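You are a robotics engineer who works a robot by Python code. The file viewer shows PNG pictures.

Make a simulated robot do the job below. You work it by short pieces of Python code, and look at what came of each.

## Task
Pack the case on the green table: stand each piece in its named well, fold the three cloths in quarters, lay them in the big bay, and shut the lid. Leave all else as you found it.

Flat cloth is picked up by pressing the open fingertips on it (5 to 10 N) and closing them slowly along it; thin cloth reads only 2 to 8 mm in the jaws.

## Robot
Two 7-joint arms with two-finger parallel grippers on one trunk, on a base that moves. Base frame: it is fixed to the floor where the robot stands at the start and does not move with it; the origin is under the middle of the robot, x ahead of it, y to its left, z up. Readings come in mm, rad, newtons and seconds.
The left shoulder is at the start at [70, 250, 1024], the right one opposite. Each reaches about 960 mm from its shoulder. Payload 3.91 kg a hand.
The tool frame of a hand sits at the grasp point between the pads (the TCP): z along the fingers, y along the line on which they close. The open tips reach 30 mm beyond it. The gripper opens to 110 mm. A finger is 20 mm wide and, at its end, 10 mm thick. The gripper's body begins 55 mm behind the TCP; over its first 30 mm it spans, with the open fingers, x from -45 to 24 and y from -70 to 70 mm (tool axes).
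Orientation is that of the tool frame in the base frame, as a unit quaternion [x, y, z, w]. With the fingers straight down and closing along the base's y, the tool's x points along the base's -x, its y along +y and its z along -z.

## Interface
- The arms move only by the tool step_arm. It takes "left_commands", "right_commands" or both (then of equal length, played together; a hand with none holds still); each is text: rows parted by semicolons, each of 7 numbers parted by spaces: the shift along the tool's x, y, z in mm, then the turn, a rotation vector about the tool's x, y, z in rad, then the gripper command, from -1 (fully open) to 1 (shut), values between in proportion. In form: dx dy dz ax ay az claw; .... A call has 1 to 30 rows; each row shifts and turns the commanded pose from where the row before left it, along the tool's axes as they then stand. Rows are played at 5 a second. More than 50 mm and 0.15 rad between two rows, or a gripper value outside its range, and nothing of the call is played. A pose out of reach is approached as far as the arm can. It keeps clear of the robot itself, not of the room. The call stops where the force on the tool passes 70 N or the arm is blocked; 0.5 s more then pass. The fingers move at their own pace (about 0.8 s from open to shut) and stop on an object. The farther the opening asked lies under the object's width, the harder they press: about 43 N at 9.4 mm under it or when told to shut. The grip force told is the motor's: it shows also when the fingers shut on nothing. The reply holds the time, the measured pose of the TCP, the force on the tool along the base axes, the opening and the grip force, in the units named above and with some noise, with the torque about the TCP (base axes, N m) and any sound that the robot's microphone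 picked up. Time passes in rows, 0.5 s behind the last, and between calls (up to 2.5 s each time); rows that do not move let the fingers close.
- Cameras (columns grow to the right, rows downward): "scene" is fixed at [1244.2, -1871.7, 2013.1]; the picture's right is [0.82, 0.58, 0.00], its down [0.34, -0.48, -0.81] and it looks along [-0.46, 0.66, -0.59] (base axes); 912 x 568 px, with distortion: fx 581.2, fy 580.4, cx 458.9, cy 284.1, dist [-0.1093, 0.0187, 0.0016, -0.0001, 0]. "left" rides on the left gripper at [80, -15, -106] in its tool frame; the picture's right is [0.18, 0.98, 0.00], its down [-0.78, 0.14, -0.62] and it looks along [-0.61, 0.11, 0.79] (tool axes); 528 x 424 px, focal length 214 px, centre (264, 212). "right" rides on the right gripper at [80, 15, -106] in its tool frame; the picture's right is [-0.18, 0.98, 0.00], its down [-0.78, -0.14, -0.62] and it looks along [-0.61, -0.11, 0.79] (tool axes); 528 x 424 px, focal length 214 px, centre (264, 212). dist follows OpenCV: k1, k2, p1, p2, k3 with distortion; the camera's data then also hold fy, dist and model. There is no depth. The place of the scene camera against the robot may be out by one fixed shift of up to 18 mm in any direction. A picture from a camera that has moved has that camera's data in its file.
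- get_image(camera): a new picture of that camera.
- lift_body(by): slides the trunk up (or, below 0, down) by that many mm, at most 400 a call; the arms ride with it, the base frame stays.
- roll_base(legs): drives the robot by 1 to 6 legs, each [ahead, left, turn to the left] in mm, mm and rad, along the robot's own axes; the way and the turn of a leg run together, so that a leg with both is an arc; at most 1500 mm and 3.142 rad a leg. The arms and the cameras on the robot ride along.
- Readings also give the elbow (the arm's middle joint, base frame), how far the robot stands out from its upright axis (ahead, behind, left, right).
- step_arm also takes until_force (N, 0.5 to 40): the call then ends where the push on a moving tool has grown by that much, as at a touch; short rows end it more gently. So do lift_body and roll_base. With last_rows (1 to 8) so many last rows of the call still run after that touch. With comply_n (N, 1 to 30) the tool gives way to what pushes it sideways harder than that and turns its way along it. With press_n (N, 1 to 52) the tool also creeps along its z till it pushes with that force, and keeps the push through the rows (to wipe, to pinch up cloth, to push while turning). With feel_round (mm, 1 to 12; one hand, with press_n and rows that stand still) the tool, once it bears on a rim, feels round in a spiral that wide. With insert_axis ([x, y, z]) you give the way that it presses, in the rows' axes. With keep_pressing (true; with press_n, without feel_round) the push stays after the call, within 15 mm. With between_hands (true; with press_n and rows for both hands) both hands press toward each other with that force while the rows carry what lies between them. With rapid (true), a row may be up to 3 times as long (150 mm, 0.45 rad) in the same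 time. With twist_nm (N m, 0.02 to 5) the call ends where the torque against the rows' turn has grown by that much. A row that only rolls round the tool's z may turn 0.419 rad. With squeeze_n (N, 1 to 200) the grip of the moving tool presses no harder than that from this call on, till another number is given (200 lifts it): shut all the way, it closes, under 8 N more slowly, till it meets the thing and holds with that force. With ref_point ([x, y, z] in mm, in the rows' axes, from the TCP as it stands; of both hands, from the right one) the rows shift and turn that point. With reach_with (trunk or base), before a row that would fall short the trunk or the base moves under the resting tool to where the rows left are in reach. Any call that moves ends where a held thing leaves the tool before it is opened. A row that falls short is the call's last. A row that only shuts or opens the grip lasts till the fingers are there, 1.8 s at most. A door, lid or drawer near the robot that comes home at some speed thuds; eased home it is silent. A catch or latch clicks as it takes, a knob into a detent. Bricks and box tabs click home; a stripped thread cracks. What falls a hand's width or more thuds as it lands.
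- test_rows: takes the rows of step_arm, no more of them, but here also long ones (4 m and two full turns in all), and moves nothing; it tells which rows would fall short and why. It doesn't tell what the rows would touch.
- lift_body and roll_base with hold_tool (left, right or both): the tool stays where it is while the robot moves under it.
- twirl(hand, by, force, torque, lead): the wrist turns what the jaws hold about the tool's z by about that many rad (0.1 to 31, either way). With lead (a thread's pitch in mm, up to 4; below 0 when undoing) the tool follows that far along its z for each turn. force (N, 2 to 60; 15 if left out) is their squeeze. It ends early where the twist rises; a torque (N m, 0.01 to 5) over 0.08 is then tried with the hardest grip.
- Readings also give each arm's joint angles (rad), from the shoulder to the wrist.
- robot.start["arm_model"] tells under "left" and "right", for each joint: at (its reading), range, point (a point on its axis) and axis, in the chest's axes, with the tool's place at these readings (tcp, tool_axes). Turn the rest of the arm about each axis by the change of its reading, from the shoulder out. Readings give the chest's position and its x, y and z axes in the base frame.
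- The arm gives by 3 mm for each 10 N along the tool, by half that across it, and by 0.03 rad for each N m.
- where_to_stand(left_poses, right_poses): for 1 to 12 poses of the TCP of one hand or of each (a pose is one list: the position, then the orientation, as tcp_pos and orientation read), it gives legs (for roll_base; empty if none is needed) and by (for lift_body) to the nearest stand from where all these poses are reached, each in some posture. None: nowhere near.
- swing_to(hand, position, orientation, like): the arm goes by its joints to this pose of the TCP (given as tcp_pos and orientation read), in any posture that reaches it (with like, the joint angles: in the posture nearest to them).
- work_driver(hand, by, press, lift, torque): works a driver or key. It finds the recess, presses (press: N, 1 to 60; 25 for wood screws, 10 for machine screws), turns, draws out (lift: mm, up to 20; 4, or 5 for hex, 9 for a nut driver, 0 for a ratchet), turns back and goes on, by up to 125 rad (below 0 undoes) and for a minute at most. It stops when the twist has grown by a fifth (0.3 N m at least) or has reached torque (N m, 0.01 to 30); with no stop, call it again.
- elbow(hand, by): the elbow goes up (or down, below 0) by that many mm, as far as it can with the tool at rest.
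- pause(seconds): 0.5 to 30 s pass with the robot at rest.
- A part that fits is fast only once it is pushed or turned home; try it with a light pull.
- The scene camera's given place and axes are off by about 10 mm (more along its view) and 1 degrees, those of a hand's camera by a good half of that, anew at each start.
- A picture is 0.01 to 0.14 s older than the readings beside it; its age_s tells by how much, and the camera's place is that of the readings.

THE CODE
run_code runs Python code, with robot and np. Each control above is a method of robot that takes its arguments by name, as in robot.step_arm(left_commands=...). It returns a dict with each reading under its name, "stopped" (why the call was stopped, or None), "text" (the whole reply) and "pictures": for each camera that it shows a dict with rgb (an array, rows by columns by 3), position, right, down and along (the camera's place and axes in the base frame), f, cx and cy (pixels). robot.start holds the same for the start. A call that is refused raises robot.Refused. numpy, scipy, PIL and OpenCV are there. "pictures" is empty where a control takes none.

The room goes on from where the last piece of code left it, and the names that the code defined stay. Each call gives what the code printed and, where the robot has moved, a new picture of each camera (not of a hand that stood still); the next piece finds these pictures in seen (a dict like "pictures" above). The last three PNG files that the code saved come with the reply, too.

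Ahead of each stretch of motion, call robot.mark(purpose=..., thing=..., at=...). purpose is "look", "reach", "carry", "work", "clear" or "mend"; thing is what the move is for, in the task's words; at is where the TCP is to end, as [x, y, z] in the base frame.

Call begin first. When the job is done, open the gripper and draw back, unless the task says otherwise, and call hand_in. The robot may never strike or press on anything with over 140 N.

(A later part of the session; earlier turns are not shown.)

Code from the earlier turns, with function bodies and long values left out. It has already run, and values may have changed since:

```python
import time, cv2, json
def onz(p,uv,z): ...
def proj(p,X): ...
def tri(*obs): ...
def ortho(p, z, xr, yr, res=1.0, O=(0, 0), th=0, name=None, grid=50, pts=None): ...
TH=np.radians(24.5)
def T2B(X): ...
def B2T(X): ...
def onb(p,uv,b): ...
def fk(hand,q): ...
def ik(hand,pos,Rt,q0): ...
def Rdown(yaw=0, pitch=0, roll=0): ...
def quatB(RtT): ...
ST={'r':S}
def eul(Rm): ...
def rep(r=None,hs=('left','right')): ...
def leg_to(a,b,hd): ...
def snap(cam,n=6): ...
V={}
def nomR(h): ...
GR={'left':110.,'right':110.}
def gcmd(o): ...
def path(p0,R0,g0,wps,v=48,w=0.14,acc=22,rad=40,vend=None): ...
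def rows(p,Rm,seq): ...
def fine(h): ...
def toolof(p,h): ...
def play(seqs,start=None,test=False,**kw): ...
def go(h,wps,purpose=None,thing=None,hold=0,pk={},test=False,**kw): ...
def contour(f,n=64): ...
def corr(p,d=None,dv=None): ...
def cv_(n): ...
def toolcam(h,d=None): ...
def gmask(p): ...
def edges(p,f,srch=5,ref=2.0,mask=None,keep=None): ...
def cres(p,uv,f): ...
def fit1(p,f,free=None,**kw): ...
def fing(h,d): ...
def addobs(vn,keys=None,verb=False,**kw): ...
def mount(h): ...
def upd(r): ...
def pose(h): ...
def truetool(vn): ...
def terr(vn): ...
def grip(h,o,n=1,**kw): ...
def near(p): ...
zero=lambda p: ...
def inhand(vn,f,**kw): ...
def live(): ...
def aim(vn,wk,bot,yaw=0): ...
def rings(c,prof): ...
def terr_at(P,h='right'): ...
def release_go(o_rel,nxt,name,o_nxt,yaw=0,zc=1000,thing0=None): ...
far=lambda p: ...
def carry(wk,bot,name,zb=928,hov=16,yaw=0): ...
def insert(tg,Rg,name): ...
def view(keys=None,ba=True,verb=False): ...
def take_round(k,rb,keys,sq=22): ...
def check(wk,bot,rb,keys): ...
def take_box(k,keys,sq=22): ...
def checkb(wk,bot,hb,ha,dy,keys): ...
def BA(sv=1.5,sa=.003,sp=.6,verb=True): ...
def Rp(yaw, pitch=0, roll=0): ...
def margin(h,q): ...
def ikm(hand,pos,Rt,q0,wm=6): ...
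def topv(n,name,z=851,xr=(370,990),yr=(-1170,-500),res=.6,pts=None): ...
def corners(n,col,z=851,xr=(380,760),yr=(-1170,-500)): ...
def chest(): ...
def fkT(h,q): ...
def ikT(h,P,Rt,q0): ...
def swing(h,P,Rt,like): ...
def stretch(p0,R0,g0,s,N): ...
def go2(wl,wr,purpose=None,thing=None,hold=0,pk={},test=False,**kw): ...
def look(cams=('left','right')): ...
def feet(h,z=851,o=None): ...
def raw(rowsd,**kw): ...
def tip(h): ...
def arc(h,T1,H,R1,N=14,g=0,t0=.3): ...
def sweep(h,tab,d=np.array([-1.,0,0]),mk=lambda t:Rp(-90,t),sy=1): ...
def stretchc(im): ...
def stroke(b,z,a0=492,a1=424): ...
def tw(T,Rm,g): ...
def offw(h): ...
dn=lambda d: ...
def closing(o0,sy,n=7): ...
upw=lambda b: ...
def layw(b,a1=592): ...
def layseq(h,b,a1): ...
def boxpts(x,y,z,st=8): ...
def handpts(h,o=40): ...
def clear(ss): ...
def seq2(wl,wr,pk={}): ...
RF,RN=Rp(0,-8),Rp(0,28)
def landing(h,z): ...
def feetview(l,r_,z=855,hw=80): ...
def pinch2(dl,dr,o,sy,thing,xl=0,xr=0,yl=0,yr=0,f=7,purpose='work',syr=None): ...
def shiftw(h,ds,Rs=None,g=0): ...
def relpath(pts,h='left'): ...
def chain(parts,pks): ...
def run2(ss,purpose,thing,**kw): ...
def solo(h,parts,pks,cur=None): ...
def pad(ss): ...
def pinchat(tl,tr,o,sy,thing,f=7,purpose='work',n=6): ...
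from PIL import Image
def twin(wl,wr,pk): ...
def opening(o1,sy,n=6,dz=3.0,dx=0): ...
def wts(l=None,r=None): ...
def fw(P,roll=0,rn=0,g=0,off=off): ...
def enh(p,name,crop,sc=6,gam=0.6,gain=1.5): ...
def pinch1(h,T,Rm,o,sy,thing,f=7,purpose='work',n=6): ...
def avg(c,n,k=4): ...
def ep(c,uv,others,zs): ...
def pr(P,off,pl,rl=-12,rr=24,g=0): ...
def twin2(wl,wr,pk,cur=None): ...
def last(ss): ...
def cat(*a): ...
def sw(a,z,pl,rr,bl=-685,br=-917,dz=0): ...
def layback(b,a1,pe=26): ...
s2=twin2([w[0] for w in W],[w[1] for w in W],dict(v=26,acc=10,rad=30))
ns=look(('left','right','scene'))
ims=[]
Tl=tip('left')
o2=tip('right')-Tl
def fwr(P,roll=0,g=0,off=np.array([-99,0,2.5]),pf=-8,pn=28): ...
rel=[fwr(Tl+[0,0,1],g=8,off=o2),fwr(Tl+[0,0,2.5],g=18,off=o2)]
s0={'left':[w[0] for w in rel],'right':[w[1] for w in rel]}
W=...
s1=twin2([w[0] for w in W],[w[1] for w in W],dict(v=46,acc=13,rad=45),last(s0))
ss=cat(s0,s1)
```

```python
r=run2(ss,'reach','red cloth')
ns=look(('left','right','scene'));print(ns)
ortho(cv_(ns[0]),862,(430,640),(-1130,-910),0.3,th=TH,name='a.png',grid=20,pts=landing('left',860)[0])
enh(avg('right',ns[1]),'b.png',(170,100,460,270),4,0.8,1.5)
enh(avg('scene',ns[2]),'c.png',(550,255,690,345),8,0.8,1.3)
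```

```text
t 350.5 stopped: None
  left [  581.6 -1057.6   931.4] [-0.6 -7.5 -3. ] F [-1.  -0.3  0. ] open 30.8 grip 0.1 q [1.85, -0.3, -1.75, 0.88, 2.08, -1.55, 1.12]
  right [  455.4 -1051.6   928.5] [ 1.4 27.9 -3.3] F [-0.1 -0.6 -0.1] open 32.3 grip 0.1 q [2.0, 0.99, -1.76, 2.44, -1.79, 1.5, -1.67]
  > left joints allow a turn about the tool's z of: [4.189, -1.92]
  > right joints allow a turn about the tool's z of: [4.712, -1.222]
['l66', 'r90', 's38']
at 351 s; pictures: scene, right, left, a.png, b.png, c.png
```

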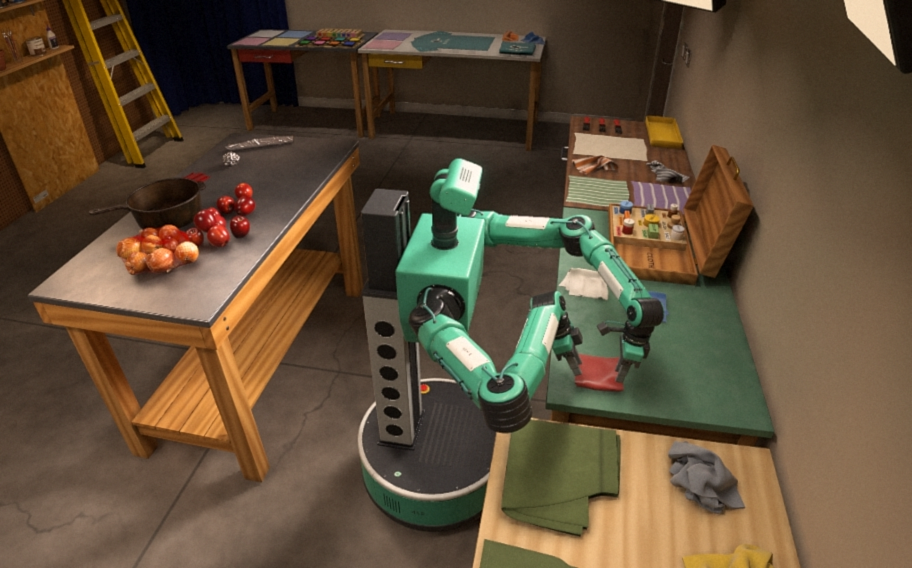

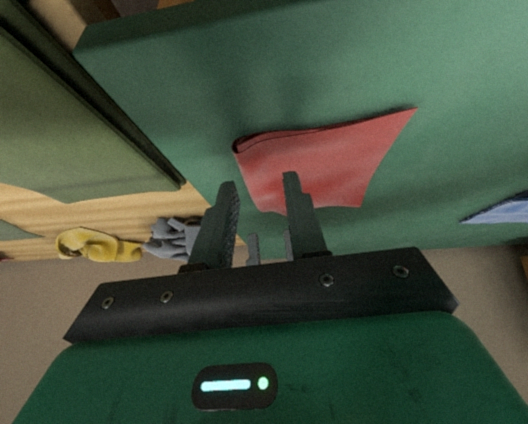

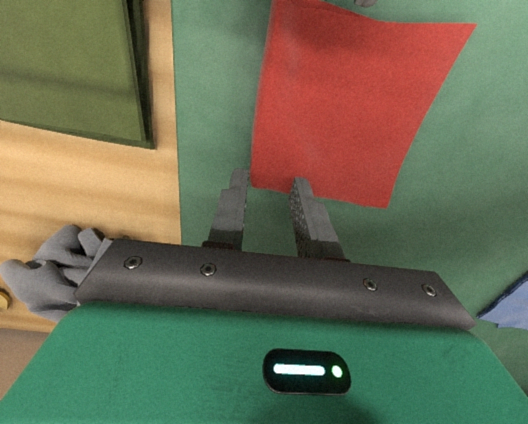

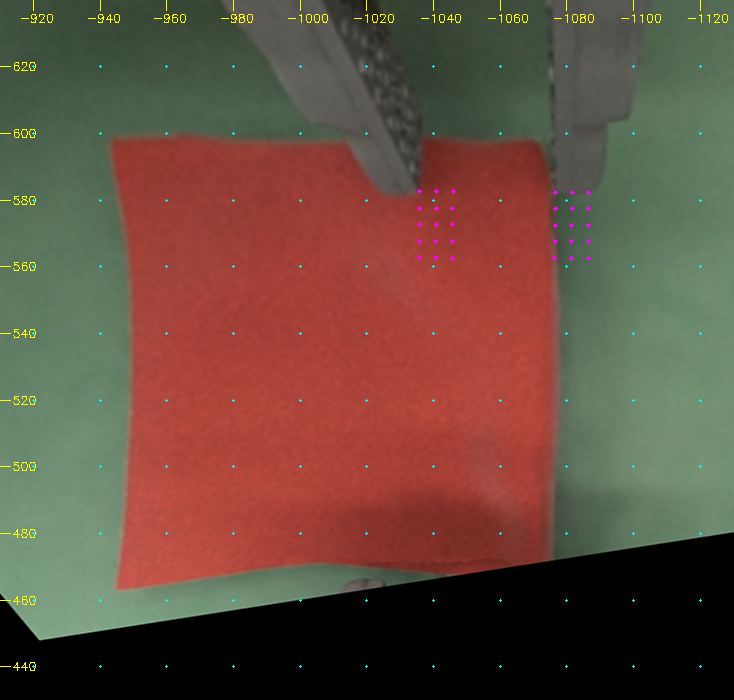

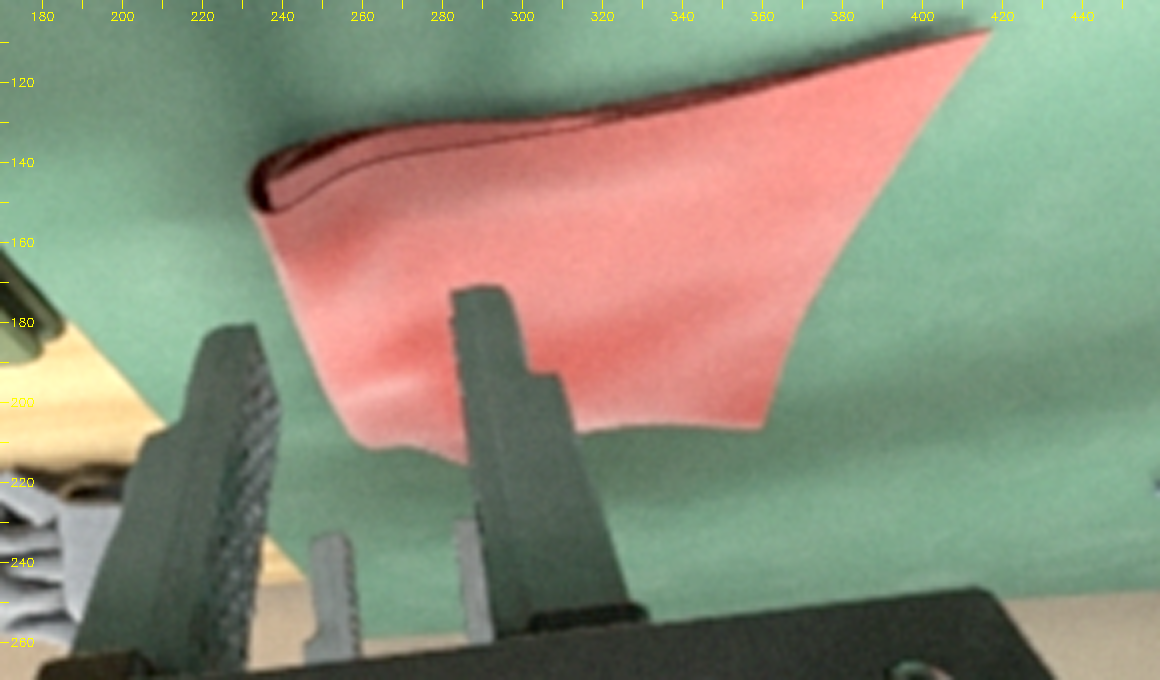

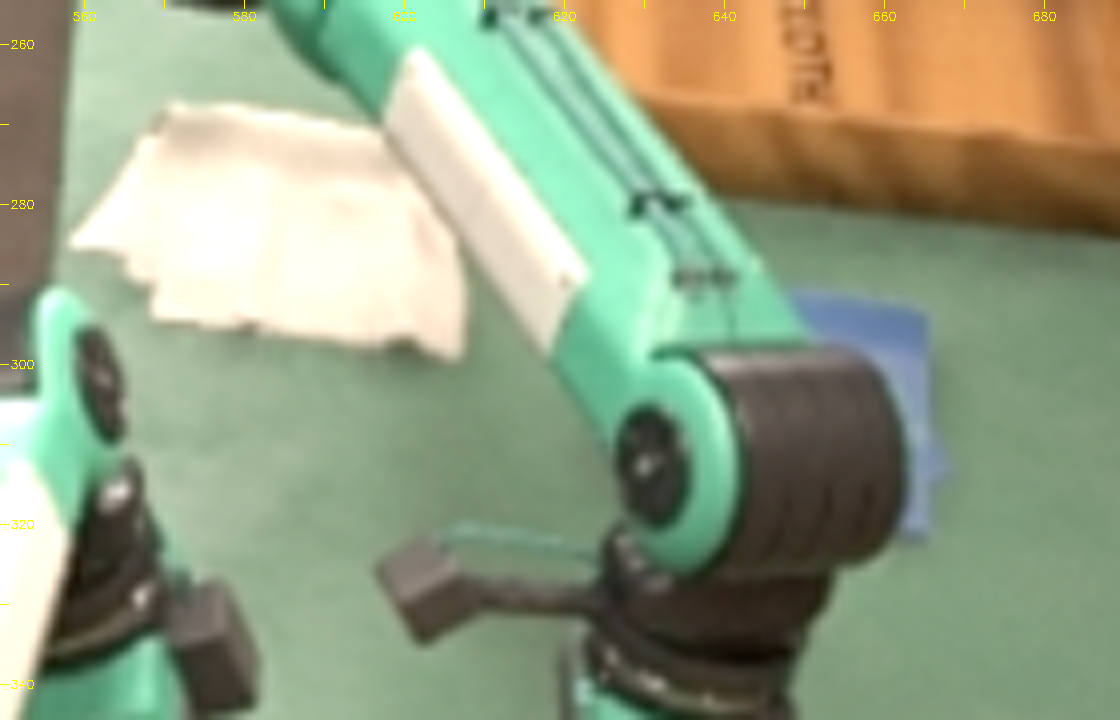

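```python
TF=np.array([581,-1043.5,859.5]);TN=np.array([485,-1043,862.])
ss={h:path(*pose(h),GR[h],[tw(T-Rm[:,2]*22,Rm,44)],v=16,acc=9,vend=12) for h,T,Rm in (('left',TF,RF),('right',TN,RN))};ss=pad(ss)
for h,T,Rm in (('left',TF,RF),('right',TN,RN)): ss[h]+=[tw(T-Rm[:,2]*d,Rm,44) for d in (11,5,2,2,2,2,2)]
print(len(ss['left']),clear(ss));play(ss,test=True)
r=run2(ss,'reach','red cloth',press_n=7,keep_pressing=True)
print(tip('left').round(1),tip('right').round(1))
ns=look(('left','right'));print(ns)
ortho(cv_(ns[0]),858,(430,640),(-1130,-910),0.3,th=TH,name='a.png',grid=20)
```

```text
10 [36 38 38 32 29 27 27 27 27 27]
every row is in reach
t 352.7 stopped: None
  left [  584.2 -1042.9   886.5] [ 0.3 -8.2 -0.2] F [-2.3 -0.3  7.3] open 43.9 grip 0.1 q [1.79, -0.29, -1.78, 0.9, 2.03, -1.54, 1.13]
  right [  472.5 -1042.6   886.9] [ 0.1 28.   0.1] F [-1.1 -1.2  5.6] open 43.3 grip 0.2 q [1.88, 0.98, -1.8, 2.42, -1.93, 1.41, -1.65]
  > left joints allow a turn about the tool's z of: [4.189, -1.92]
  > right joints allow a turn about the tool's z of: [4.712, -1.396]
[  579.9 -1043.    856.8] [  486.6 -1042.6   860.4]
['l67', 'r91']
at 353 s; pictures: scene, right, left, a.png
```

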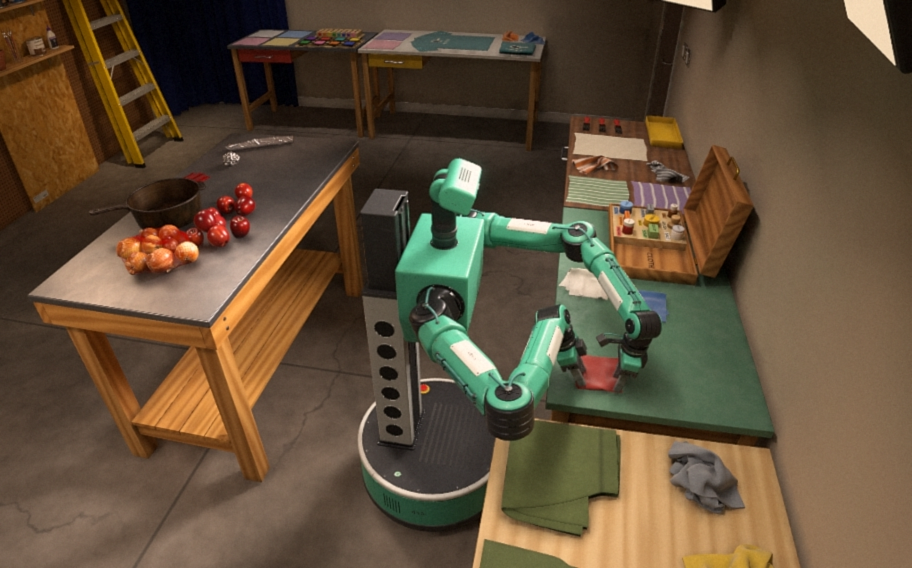

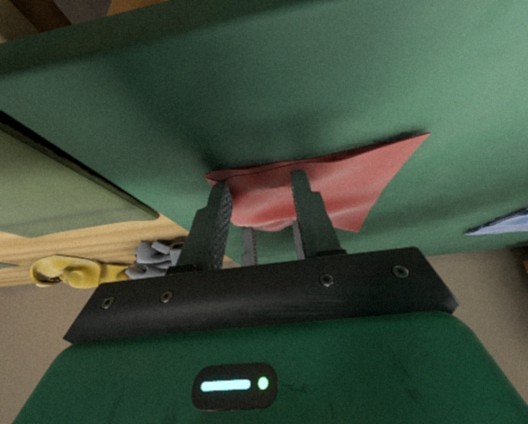

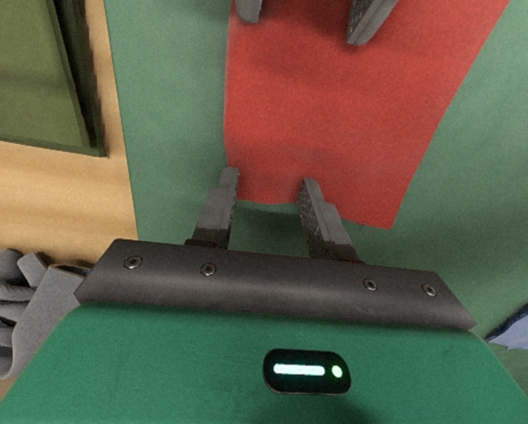

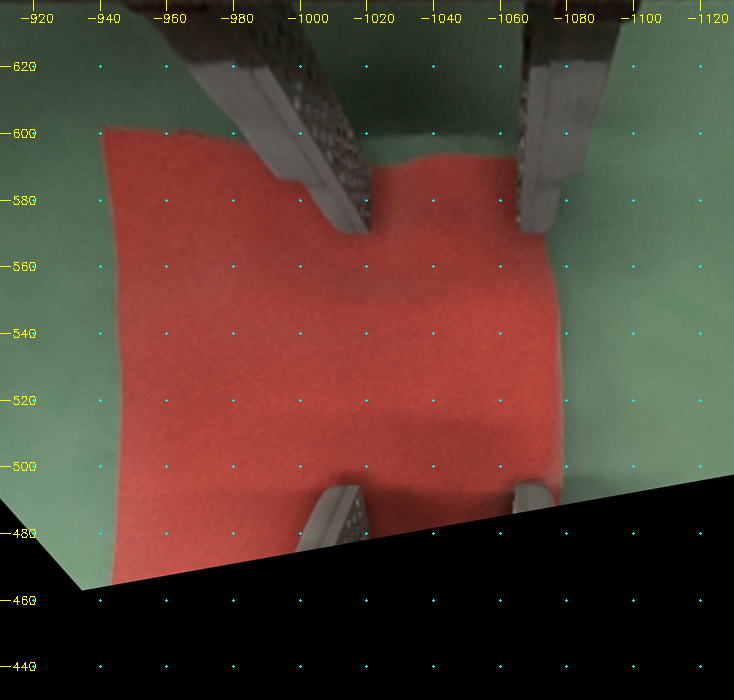

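```python
r=raw({h:closing(44,21,7) for h in ('left','right')},press_n=7)
print(tip('left').round(1),tip('right').round(1))
ns=look(('left','right'));print(ns)
ortho(cv_(ns[0]),858,(430,640),(-1130,-910),0.3,th=TH,name='a.png',grid=20)
enh(avg('right',ns[1]),'b.png',(170,100,460,270),4,0.8,1.5)
```

```text
t 354.8 stopped: None
  left [  583.5 -1023.4   886.7] [ 0.5 -7.9  0. ] F [-1.7 -2.1  5.9] open 8.2 grip 33.9 q [1.79, -0.23, -1.78, 0.99, 2.02, -1.53, 1.16]
  right [  472.9 -1022.9   886.9] [-0.1 28.3  0. ] F [ 0.1 -2.5  8.3] open 8.7 grip 34.2 q [1.87, 0.91, -1.78, 2.41, -1.93, 1.43, -1.59]
  > left joints allow a turn about the tool's z of: [4.189, -1.92]
  > right joints allow a turn about the tool's z of: [4.712, -1.396]
[  579.4 -1023.4   857. ] [  487.1 -1022.9   860.4]
['l68', 'r92']
at 355 s; pictures: scene, right, left, a.png, b.png
```

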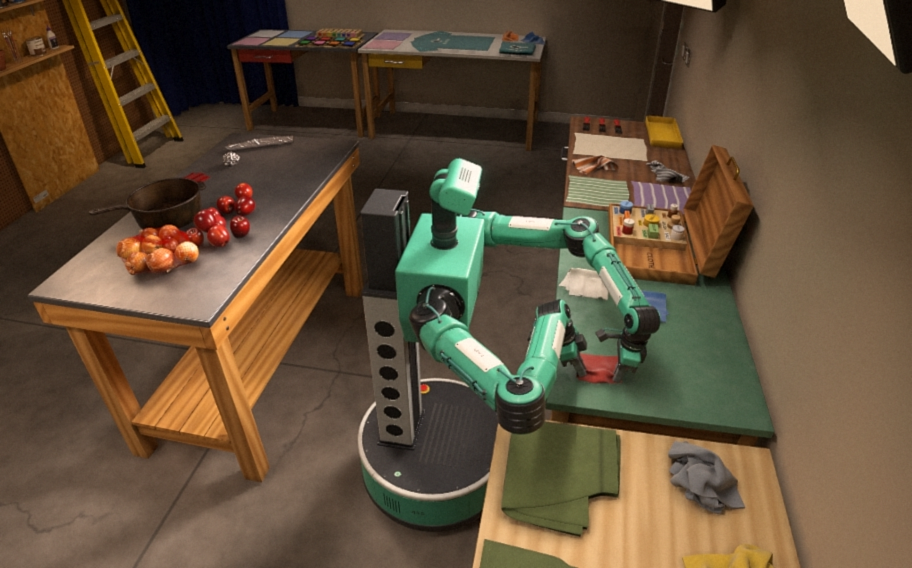

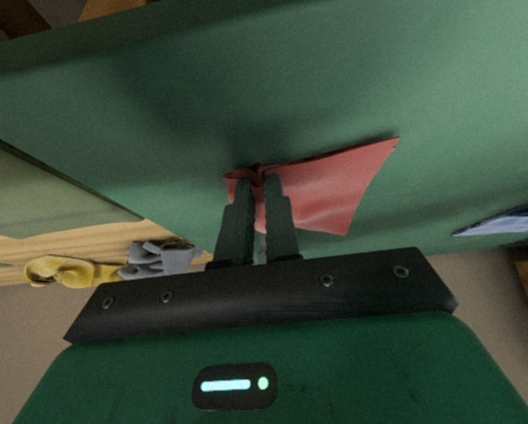

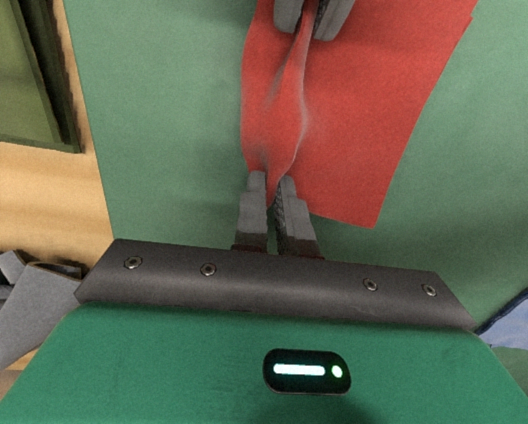

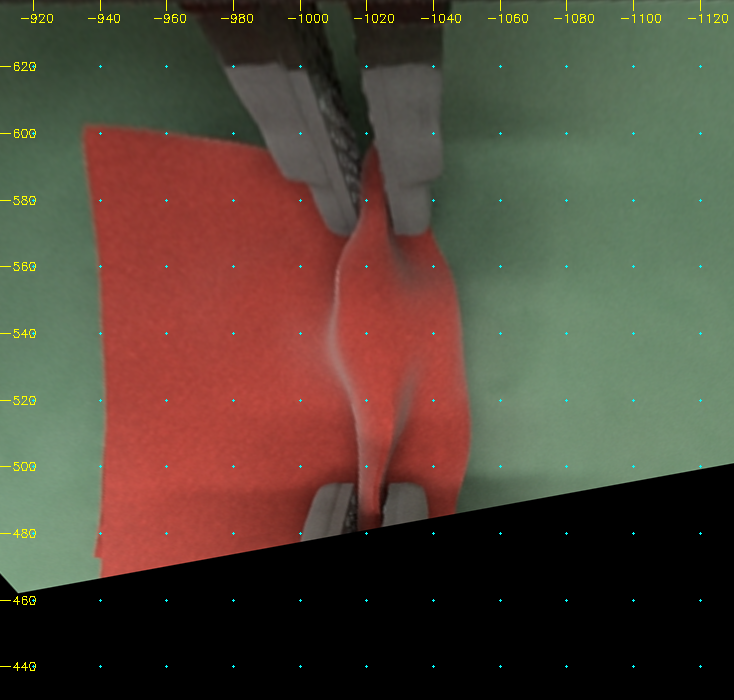

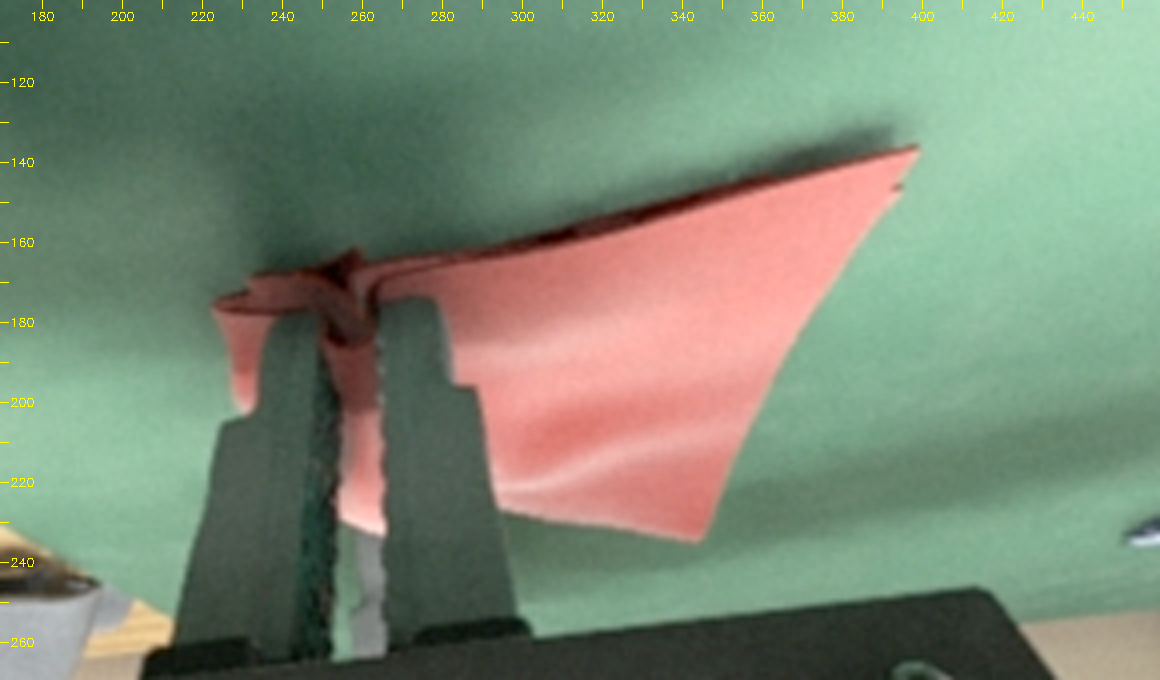

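```python
print(ST['stand'])
o1=tip('right')-tip('left');o2=np.array([-93.5,0,3.])
W=[fwr((579,-1023,930),off=o1),fwr((600,-900,1005),off=o2),fwr((661,-575,1010),3,off=o2)]
ss=twin2([w[0] for w in W],[w[1] for w in W],dict(v=44,acc=9,rad=70));print(len(ss['left']),clear(ss));play(ss,test=True)
print(leg_to(50,-595,24.5))
```

```text
2
17 [22 22 22 22 23 23 23 23 23 23 23 23 23 23 23 23 23]
every row is in reach
[102.77913406166896, 226.0383231361357, 0.40821133347722144]
at 355 s; pictures: scene
```

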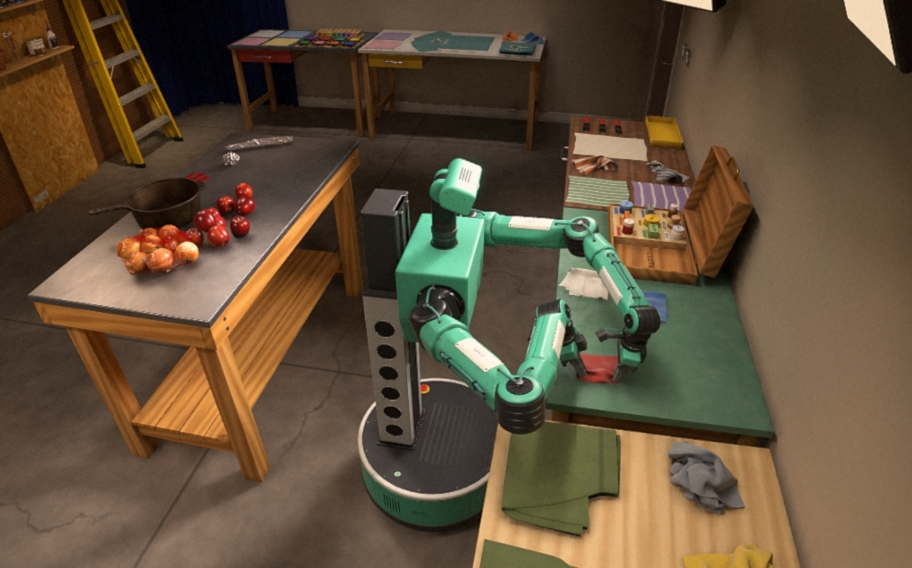

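```python
r=run2(ss,'carry','red cloth')
ns=look(('left','right','scene'));print(ns);print(leg_to(50,-595,0))
enh(avg('right',ns[1]),'a.png',(170,40,400,240),4,0.8,1.6)
```

```text
t 359.3 stopped: None
  left [ 669.3 -576.  1036.2] [ 0.1 -8.3  3.2] F [-1.7 -0.4 -0.3] open 7.8 grip 31.8 q [2.0, 0.54, -1.79, 1.2, 1.95, -1.87, 0.63]
  right [ 552.2 -575.3 1036.9] [-1.3 27.9  3.1] F [ 0.2 -0.5 -0.1] open 8.6 grip 33.5 q [2.02, -0.27, -1.59, 1.21, -1.6, 1.51, -1.63]
  > left joints allow a turn about the tool's z of: [3.665, -2.443]
  > right joints allow a turn about the tool's z of: [1.222, -1.222]
['l69', 'r93', 's39']
[52.07353693500687, 240.9307053946767, -0.019394333261389285]
at 360 s; pictures: scene, right, left, a.png
```

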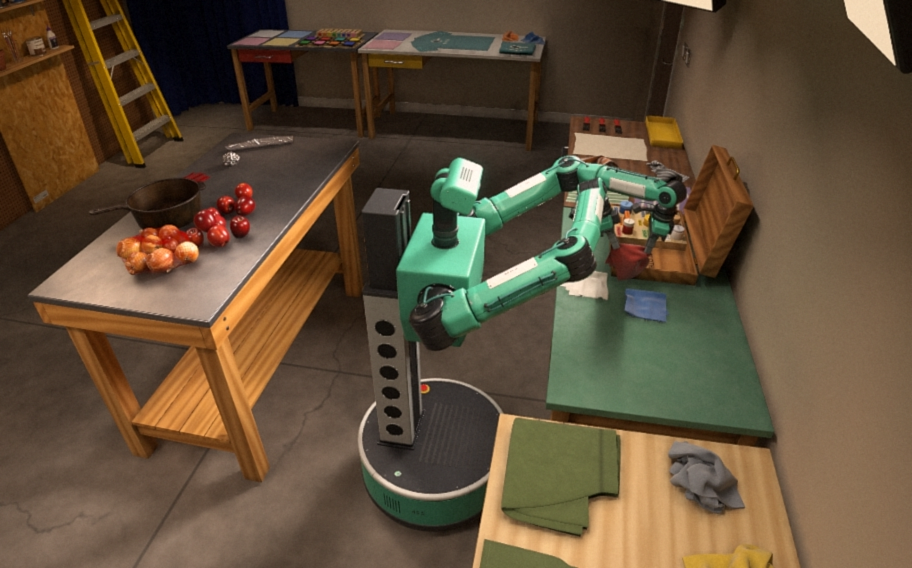

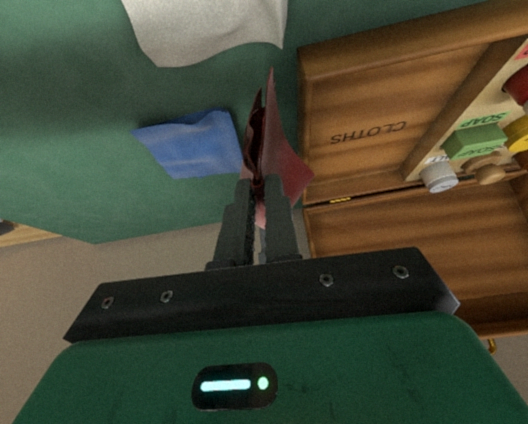

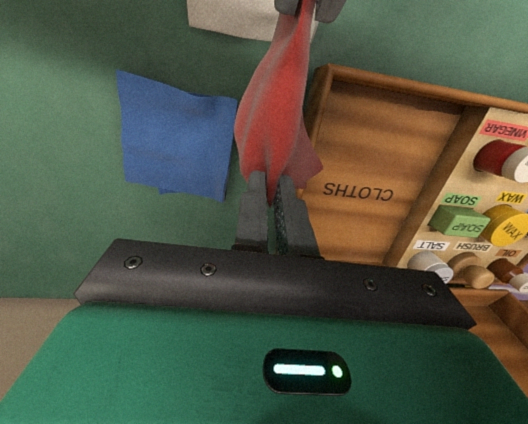

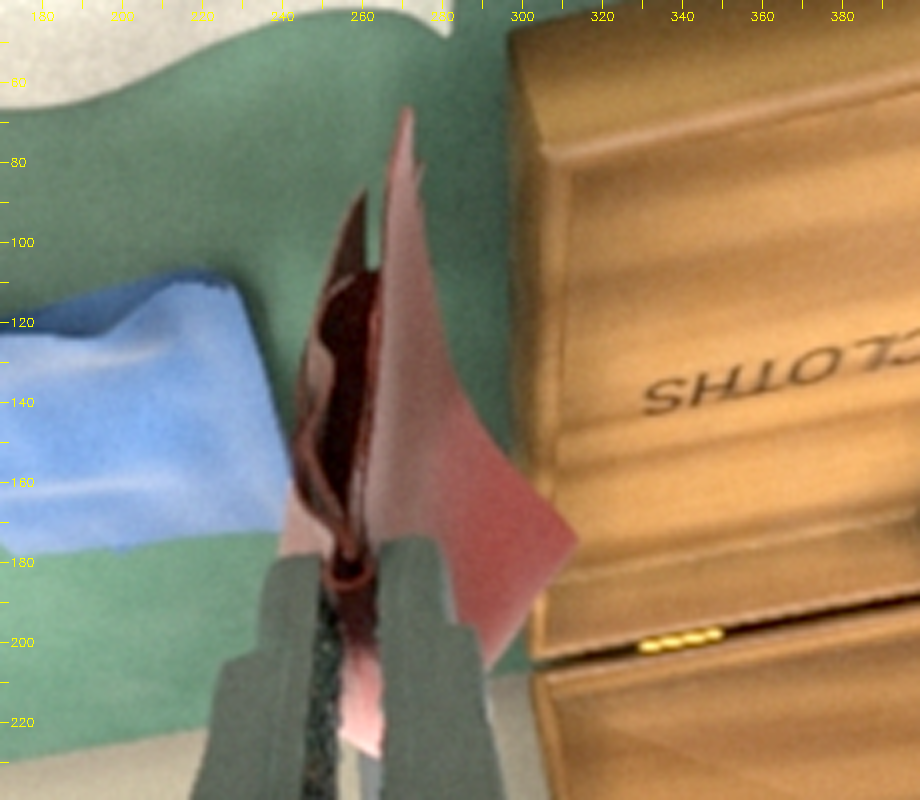

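```python
robot.mark(purpose='carry',thing='red cloth',at=[float(x) for x in T2B([715,-340,1036])])
r=upd(robot.roll_base(legs=[leg_to(50,-595,0)]));ST['stand']=3;rep(r)
x,y,h=r['robot x, y, heading'];print(B2T([x,y,0]).round(1),np.degrees(h-TH).round(2),tip('left').round(),tip('right').round())
ns=look(('left','right','scene'));print(ns)
```

```text
t 361.8 stopped: None
  left [ 720.6 -339.6 1036.1] [-0.7 -8.3  3.1] F [-1.2 -0.4 -0.2] open 7.8 grip 31.2 q [2.0, 0.54, -1.78, 1.2, 1.95, -1.87, 0.63]
  right [ 603.9 -338.  1036.8] [-2.1 27.7  3.3] F [-0.4 -0.2  0.1] open 8.6 grip 33.6 q [2.02, -0.27, -1.59, 1.2, -1.6, 1.51, -1.63]
[  47.2 -590.8    0. ] 0.65 [ 716. -338. 1006.] [ 618. -337. 1010.]
['l70', 'r94', 's40']
at 363 s; pictures: scene, right, left
```

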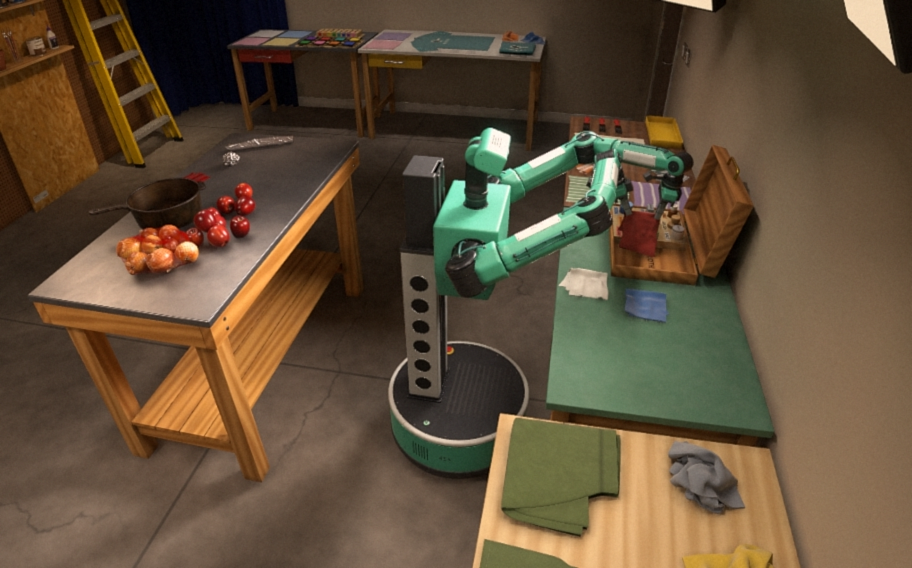

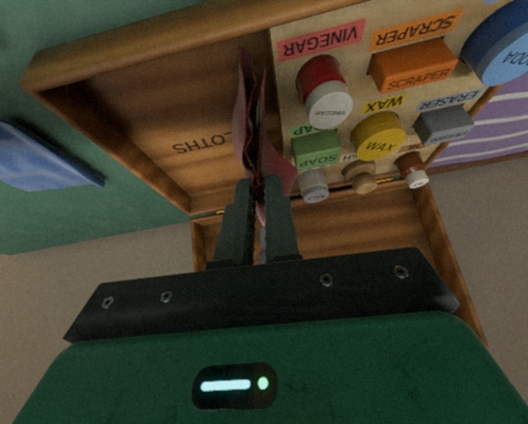

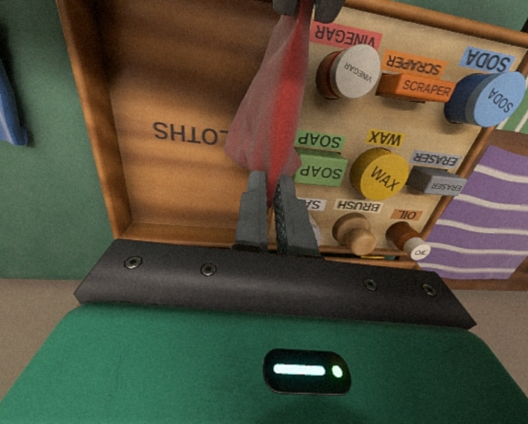

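```python
ortho(cv_('l70'),895,(540,900),(-560,-220),0.4,th=TH,name='a.png',grid=20)
ortho(cv_('r94'),895,(540,900),(-560,-220),0.4,th=TH,name='b.png',grid=20)
ortho(cv_('l69'),895,(540,900),(-560,-220),0.4,th=TH,name='c.png',grid=20)
```

```text
at 363 s; pictures: a.png, b.png, c.png
```

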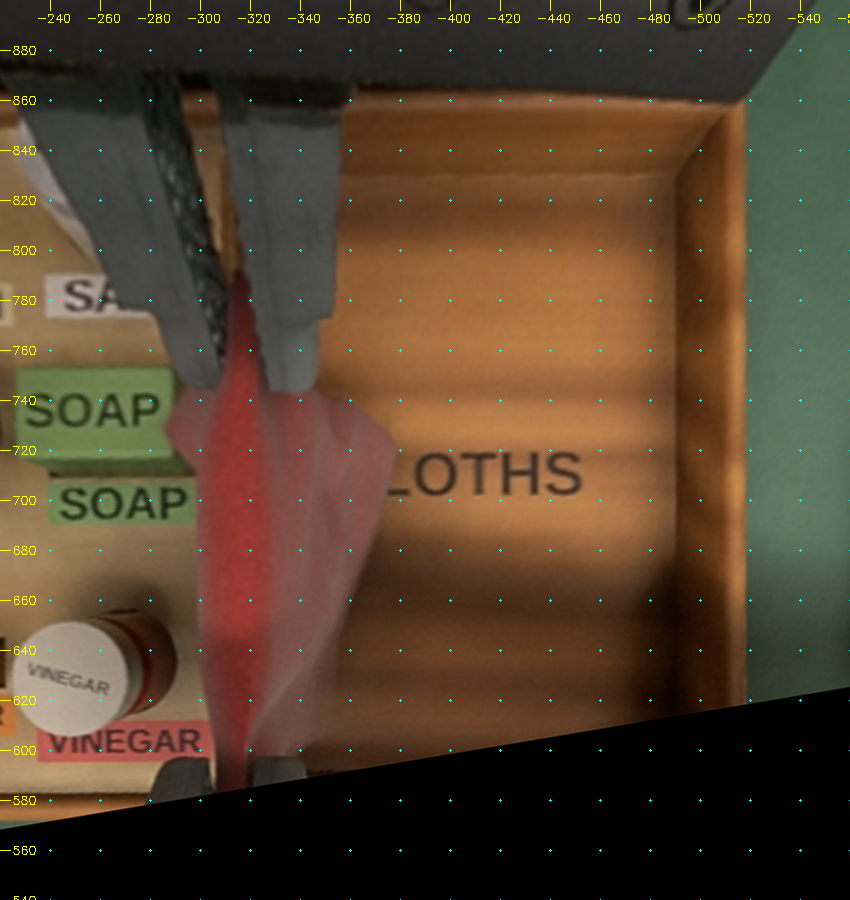

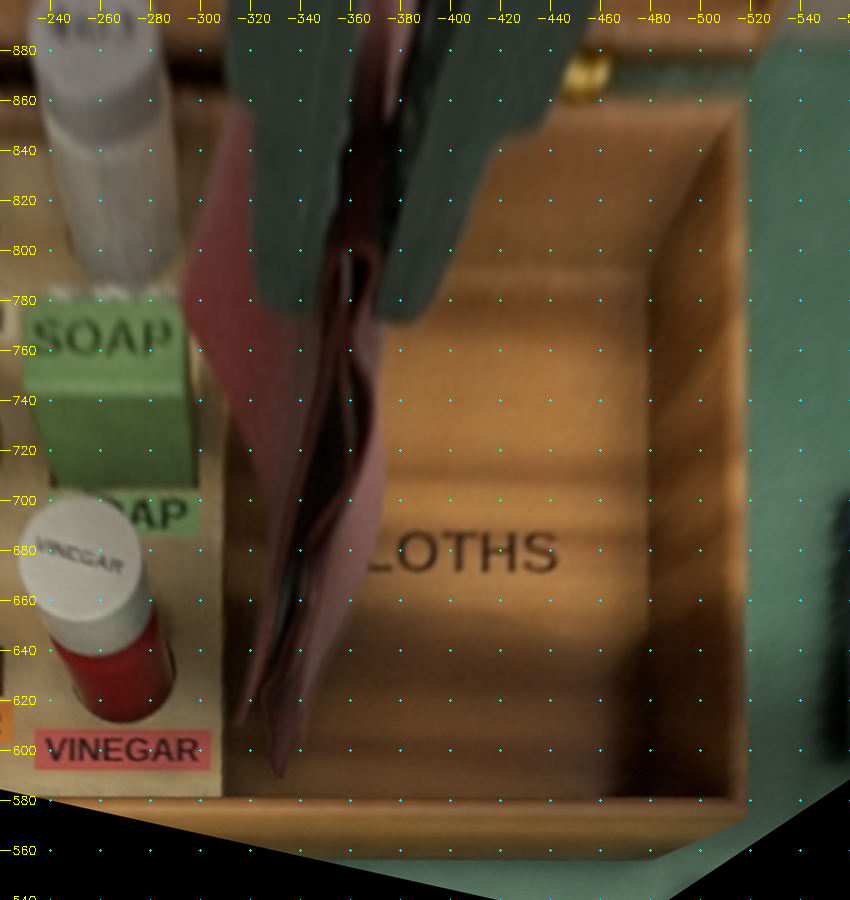

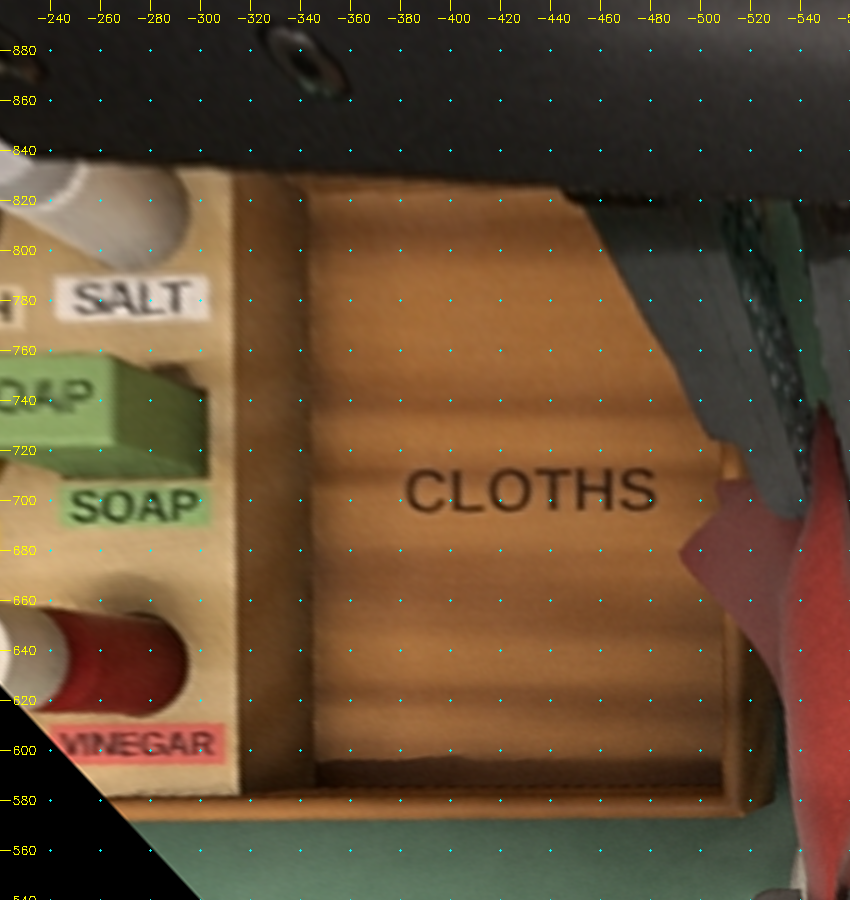

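```python
o2=np.array([-95.5,0,3.5])
W=[fwr((715,-338,962),2,off=o2),fwr((714,-380,920),1,off=o2),fwr((714,-418,884),0,off=o2),fwr((714,-437,868),0,off=o2)]
ss=twin2([w[0] for w in W],[w[1] for w in W],dict(v=20,acc=8,rad=18));print(len(ss['left']),clear(ss));play(ss,test=True)
r=run2(ss,'carry','red cloth')
ns=look(('left','right','scene'));print(ns,tip('left').round(1),tip('right').round(1))
ortho(cv_(ns[0]),862,(560,800),(-540,-280),0.3,th=TH,name='a.png',grid=20)
enh(avg('scene',ns[2]),'b.png',(595,215,720,300),8,0.8,1.2)
```

```text
11 [27 26 25 25 25 25 25 25 25 25 25]
every row is in reach
t 365.7 stopped: None
  left [ 718.  -436.1  898.9] [-0.1 -8.   0.2] F [-0.8  0.8  2.3] open 8.0 grip 32.2 q [1.81, 0.46, -1.79, 1.31, 1.9, -1.62, 0.82]
  right [ 604.5 -436.3  897.6] [-0.1 28.1  0.2] F [-0.3  0.3  1. ] open 8.6 grip 33.4 q [1.88, -0.05, -1.77, 1.6, -1.76, 1.38, -1.45]
  > left joints allow a turn about the tool's z of: [3.84, -2.269]
  > right joints allow a turn about the tool's z of: [4.712, -1.571]
['l71', 'r95', 's41'] [ 713.8 -436.   869.2] [ 618.7 -436.3  871.1]
at 366 s; pictures: scene, right, left, a.png, b.png
```

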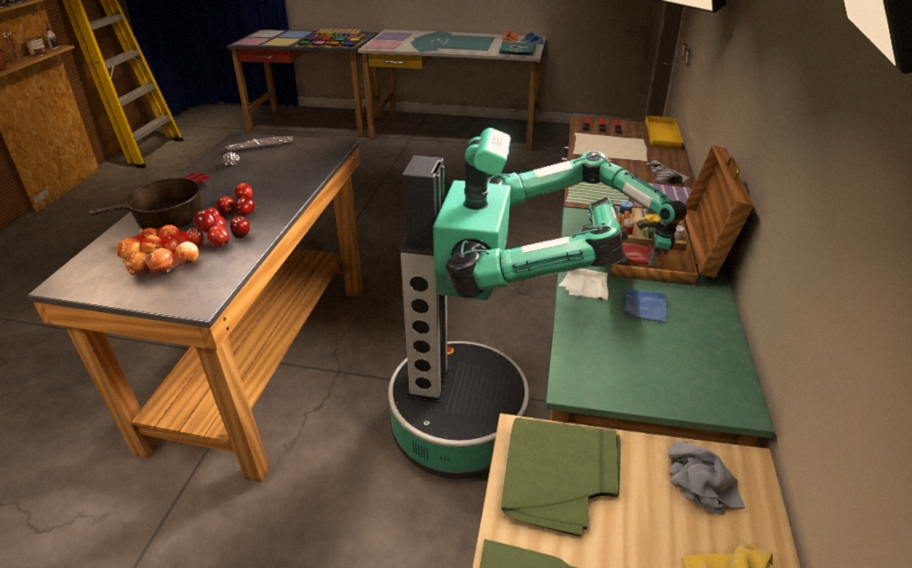

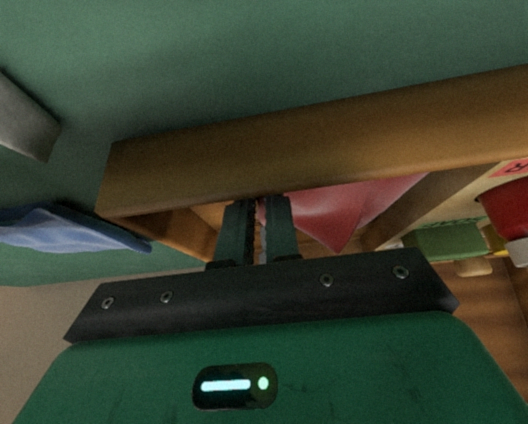

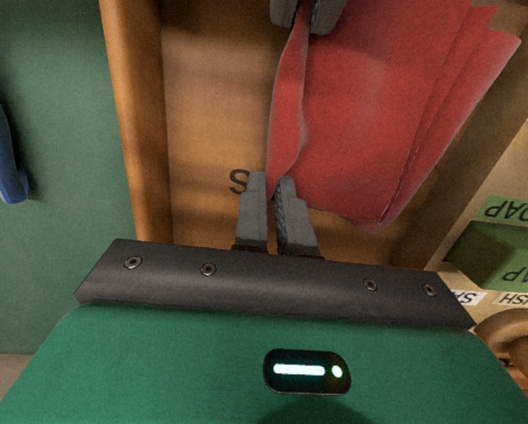

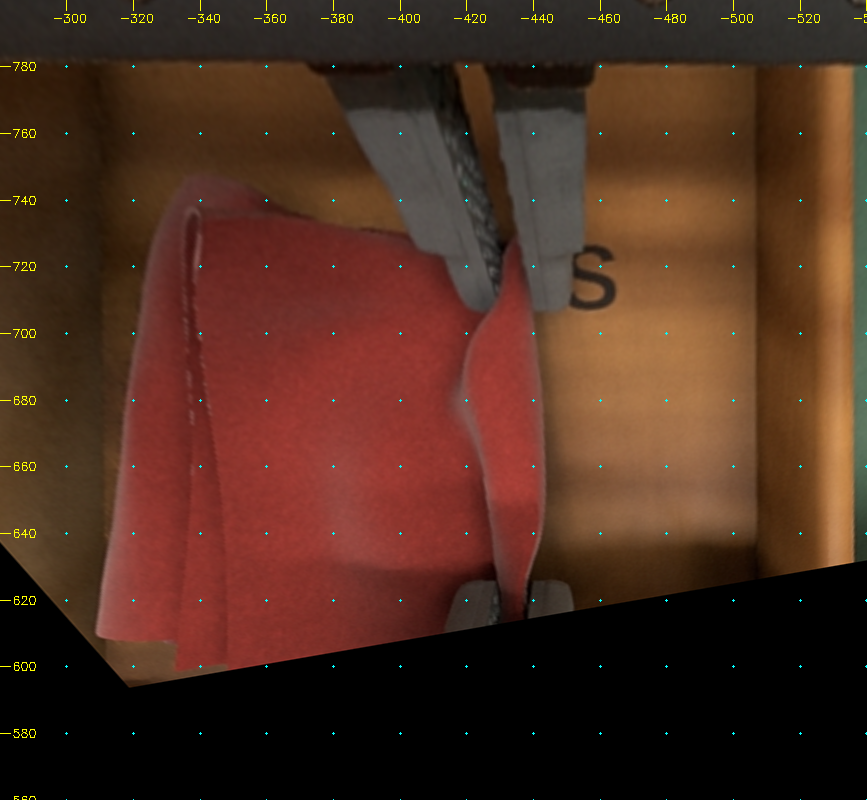

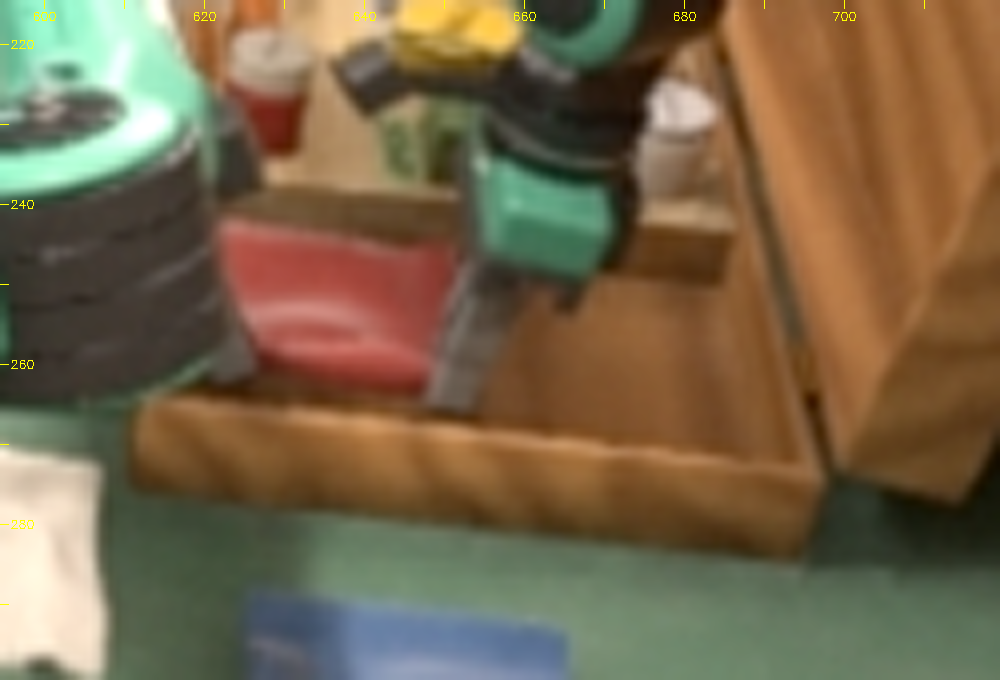

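```python
enh(avg('left','l71'),'a.png',(250,0,528,250),4,0.8,1.7)
enh(V['s40'],'b.png',(600,190,690,280),10,0.8,1.5)
enh(V['r94'],'c.png',(215,30,315,230),5,0.8,2.2)
R_=cv_('r94');S=cv_('s40');L=cv_('l70')
for nm,c,uv in (('near lower tip',R_,(243,45)),('near other tip',R_,(265,50)),('far trailing corner',R_,(298,176)),('left view right corner',L,(226,152)),('left view left corner',L,(301,163))):
    print(nm)
    for z in (860,880,900,920,940,960):
        q=onz(c,uv,z);print('   ',B2T(q).round(),proj(S,q).round(),proj(L,q).round(),proj(R_,q).round())
```

```text
near lower tip
    [ 606. -332.  860.] [619. 246.] [276.  36.] [243.  45.]
    [ 596. -331.  880.] [617. 241.] [282.  18.] [243.  45.]
    [ 586. -331.  900.] [615. 236.] [289.  -5.] [243.  45.]
    [ 575. -330.  920.] [613. 231.] [297. -34.] [243.  45.]
    [ 565. -329.  940.] [611. 226.] [309. -72.] [243.  45.]
    [ 554. -328.  960.] [609. 221.] [ 326. -124.] [243.  45.]
near other tip
    [ 616. -312.  860.] [621. 244.] [292.  50.] [265.  50.]
    [ 604. -313.  880.] [619. 239.] [298.  33.] [265.  50.]
    [ 593. -314.  900.] [617. 234.] [305.  11.] [265.  50.]
    [ 582. -315.  920.] [615. 229.] [314. -16.] [265.  50.]
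    [ 571. -316.  940.] [613. 225.] [326. -53.] [265.  50.]
    [ 560. -317.  960.] [610. 220.] [ 342. -103.] [265.  50.]
far trailing corner
    [ 853. -286.  860.] [685. 247.] [278. 231.] [298. 176.]
    [ 821. -289.  880.] [677. 242.] [282. 221.] [298. 176.]
    [ 789. -292.  900.] [670. 237.] [286. 209.] [298. 176.]
    [ 757. -295.  920.] [662. 232.] [292. 193.] [298. 176.]
    [ 725. -298.  940.] [655. 227.] [299. 172.] [298. 176.]
    [ 693. -302.  960.] [647. 222.] [309. 144.] [298. 176.]
left view right corner
    [ 734. -377.  860.] [655. 257.] [226. 152.] [236. 146.]
    [ 729. -376.  880.] [654. 252.] [226. 152.] [237. 154.]
    [ 724. -375.  900.] [654. 247.] [226. 152.] [237. 163.]
    [ 719. -374.  920.] [654. 242.] [226. 152.] [238. 172.]
    [ 714. -373.  940.] [653. 237.] [226. 152.] [239. 183.]
    [ 708. -372.  960.] [653. 232.] [226. 152.] [240. 195.]
left view left corner
    [ 737. -274.  860.] [653. 242.] [301. 163.] [304. 132.]
    [ 732. -280.  880.] [653. 238.] [301. 163.] [302. 141.]
    [ 726. -287.  900.] [653. 234.] [301. 163.] [301. 150.]
    [ 721. -293.  920.] [652. 231.] [301. 163.] [299. 160.]
    [ 716. -299.  940.] [652. 227.] [301. 163.] [297. 172.]
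    [ 710. -305.  960.] [652. 222.] [301. 163.] [295. 184.]
at 366 s; pictures: a.png, b.png, c.png
```

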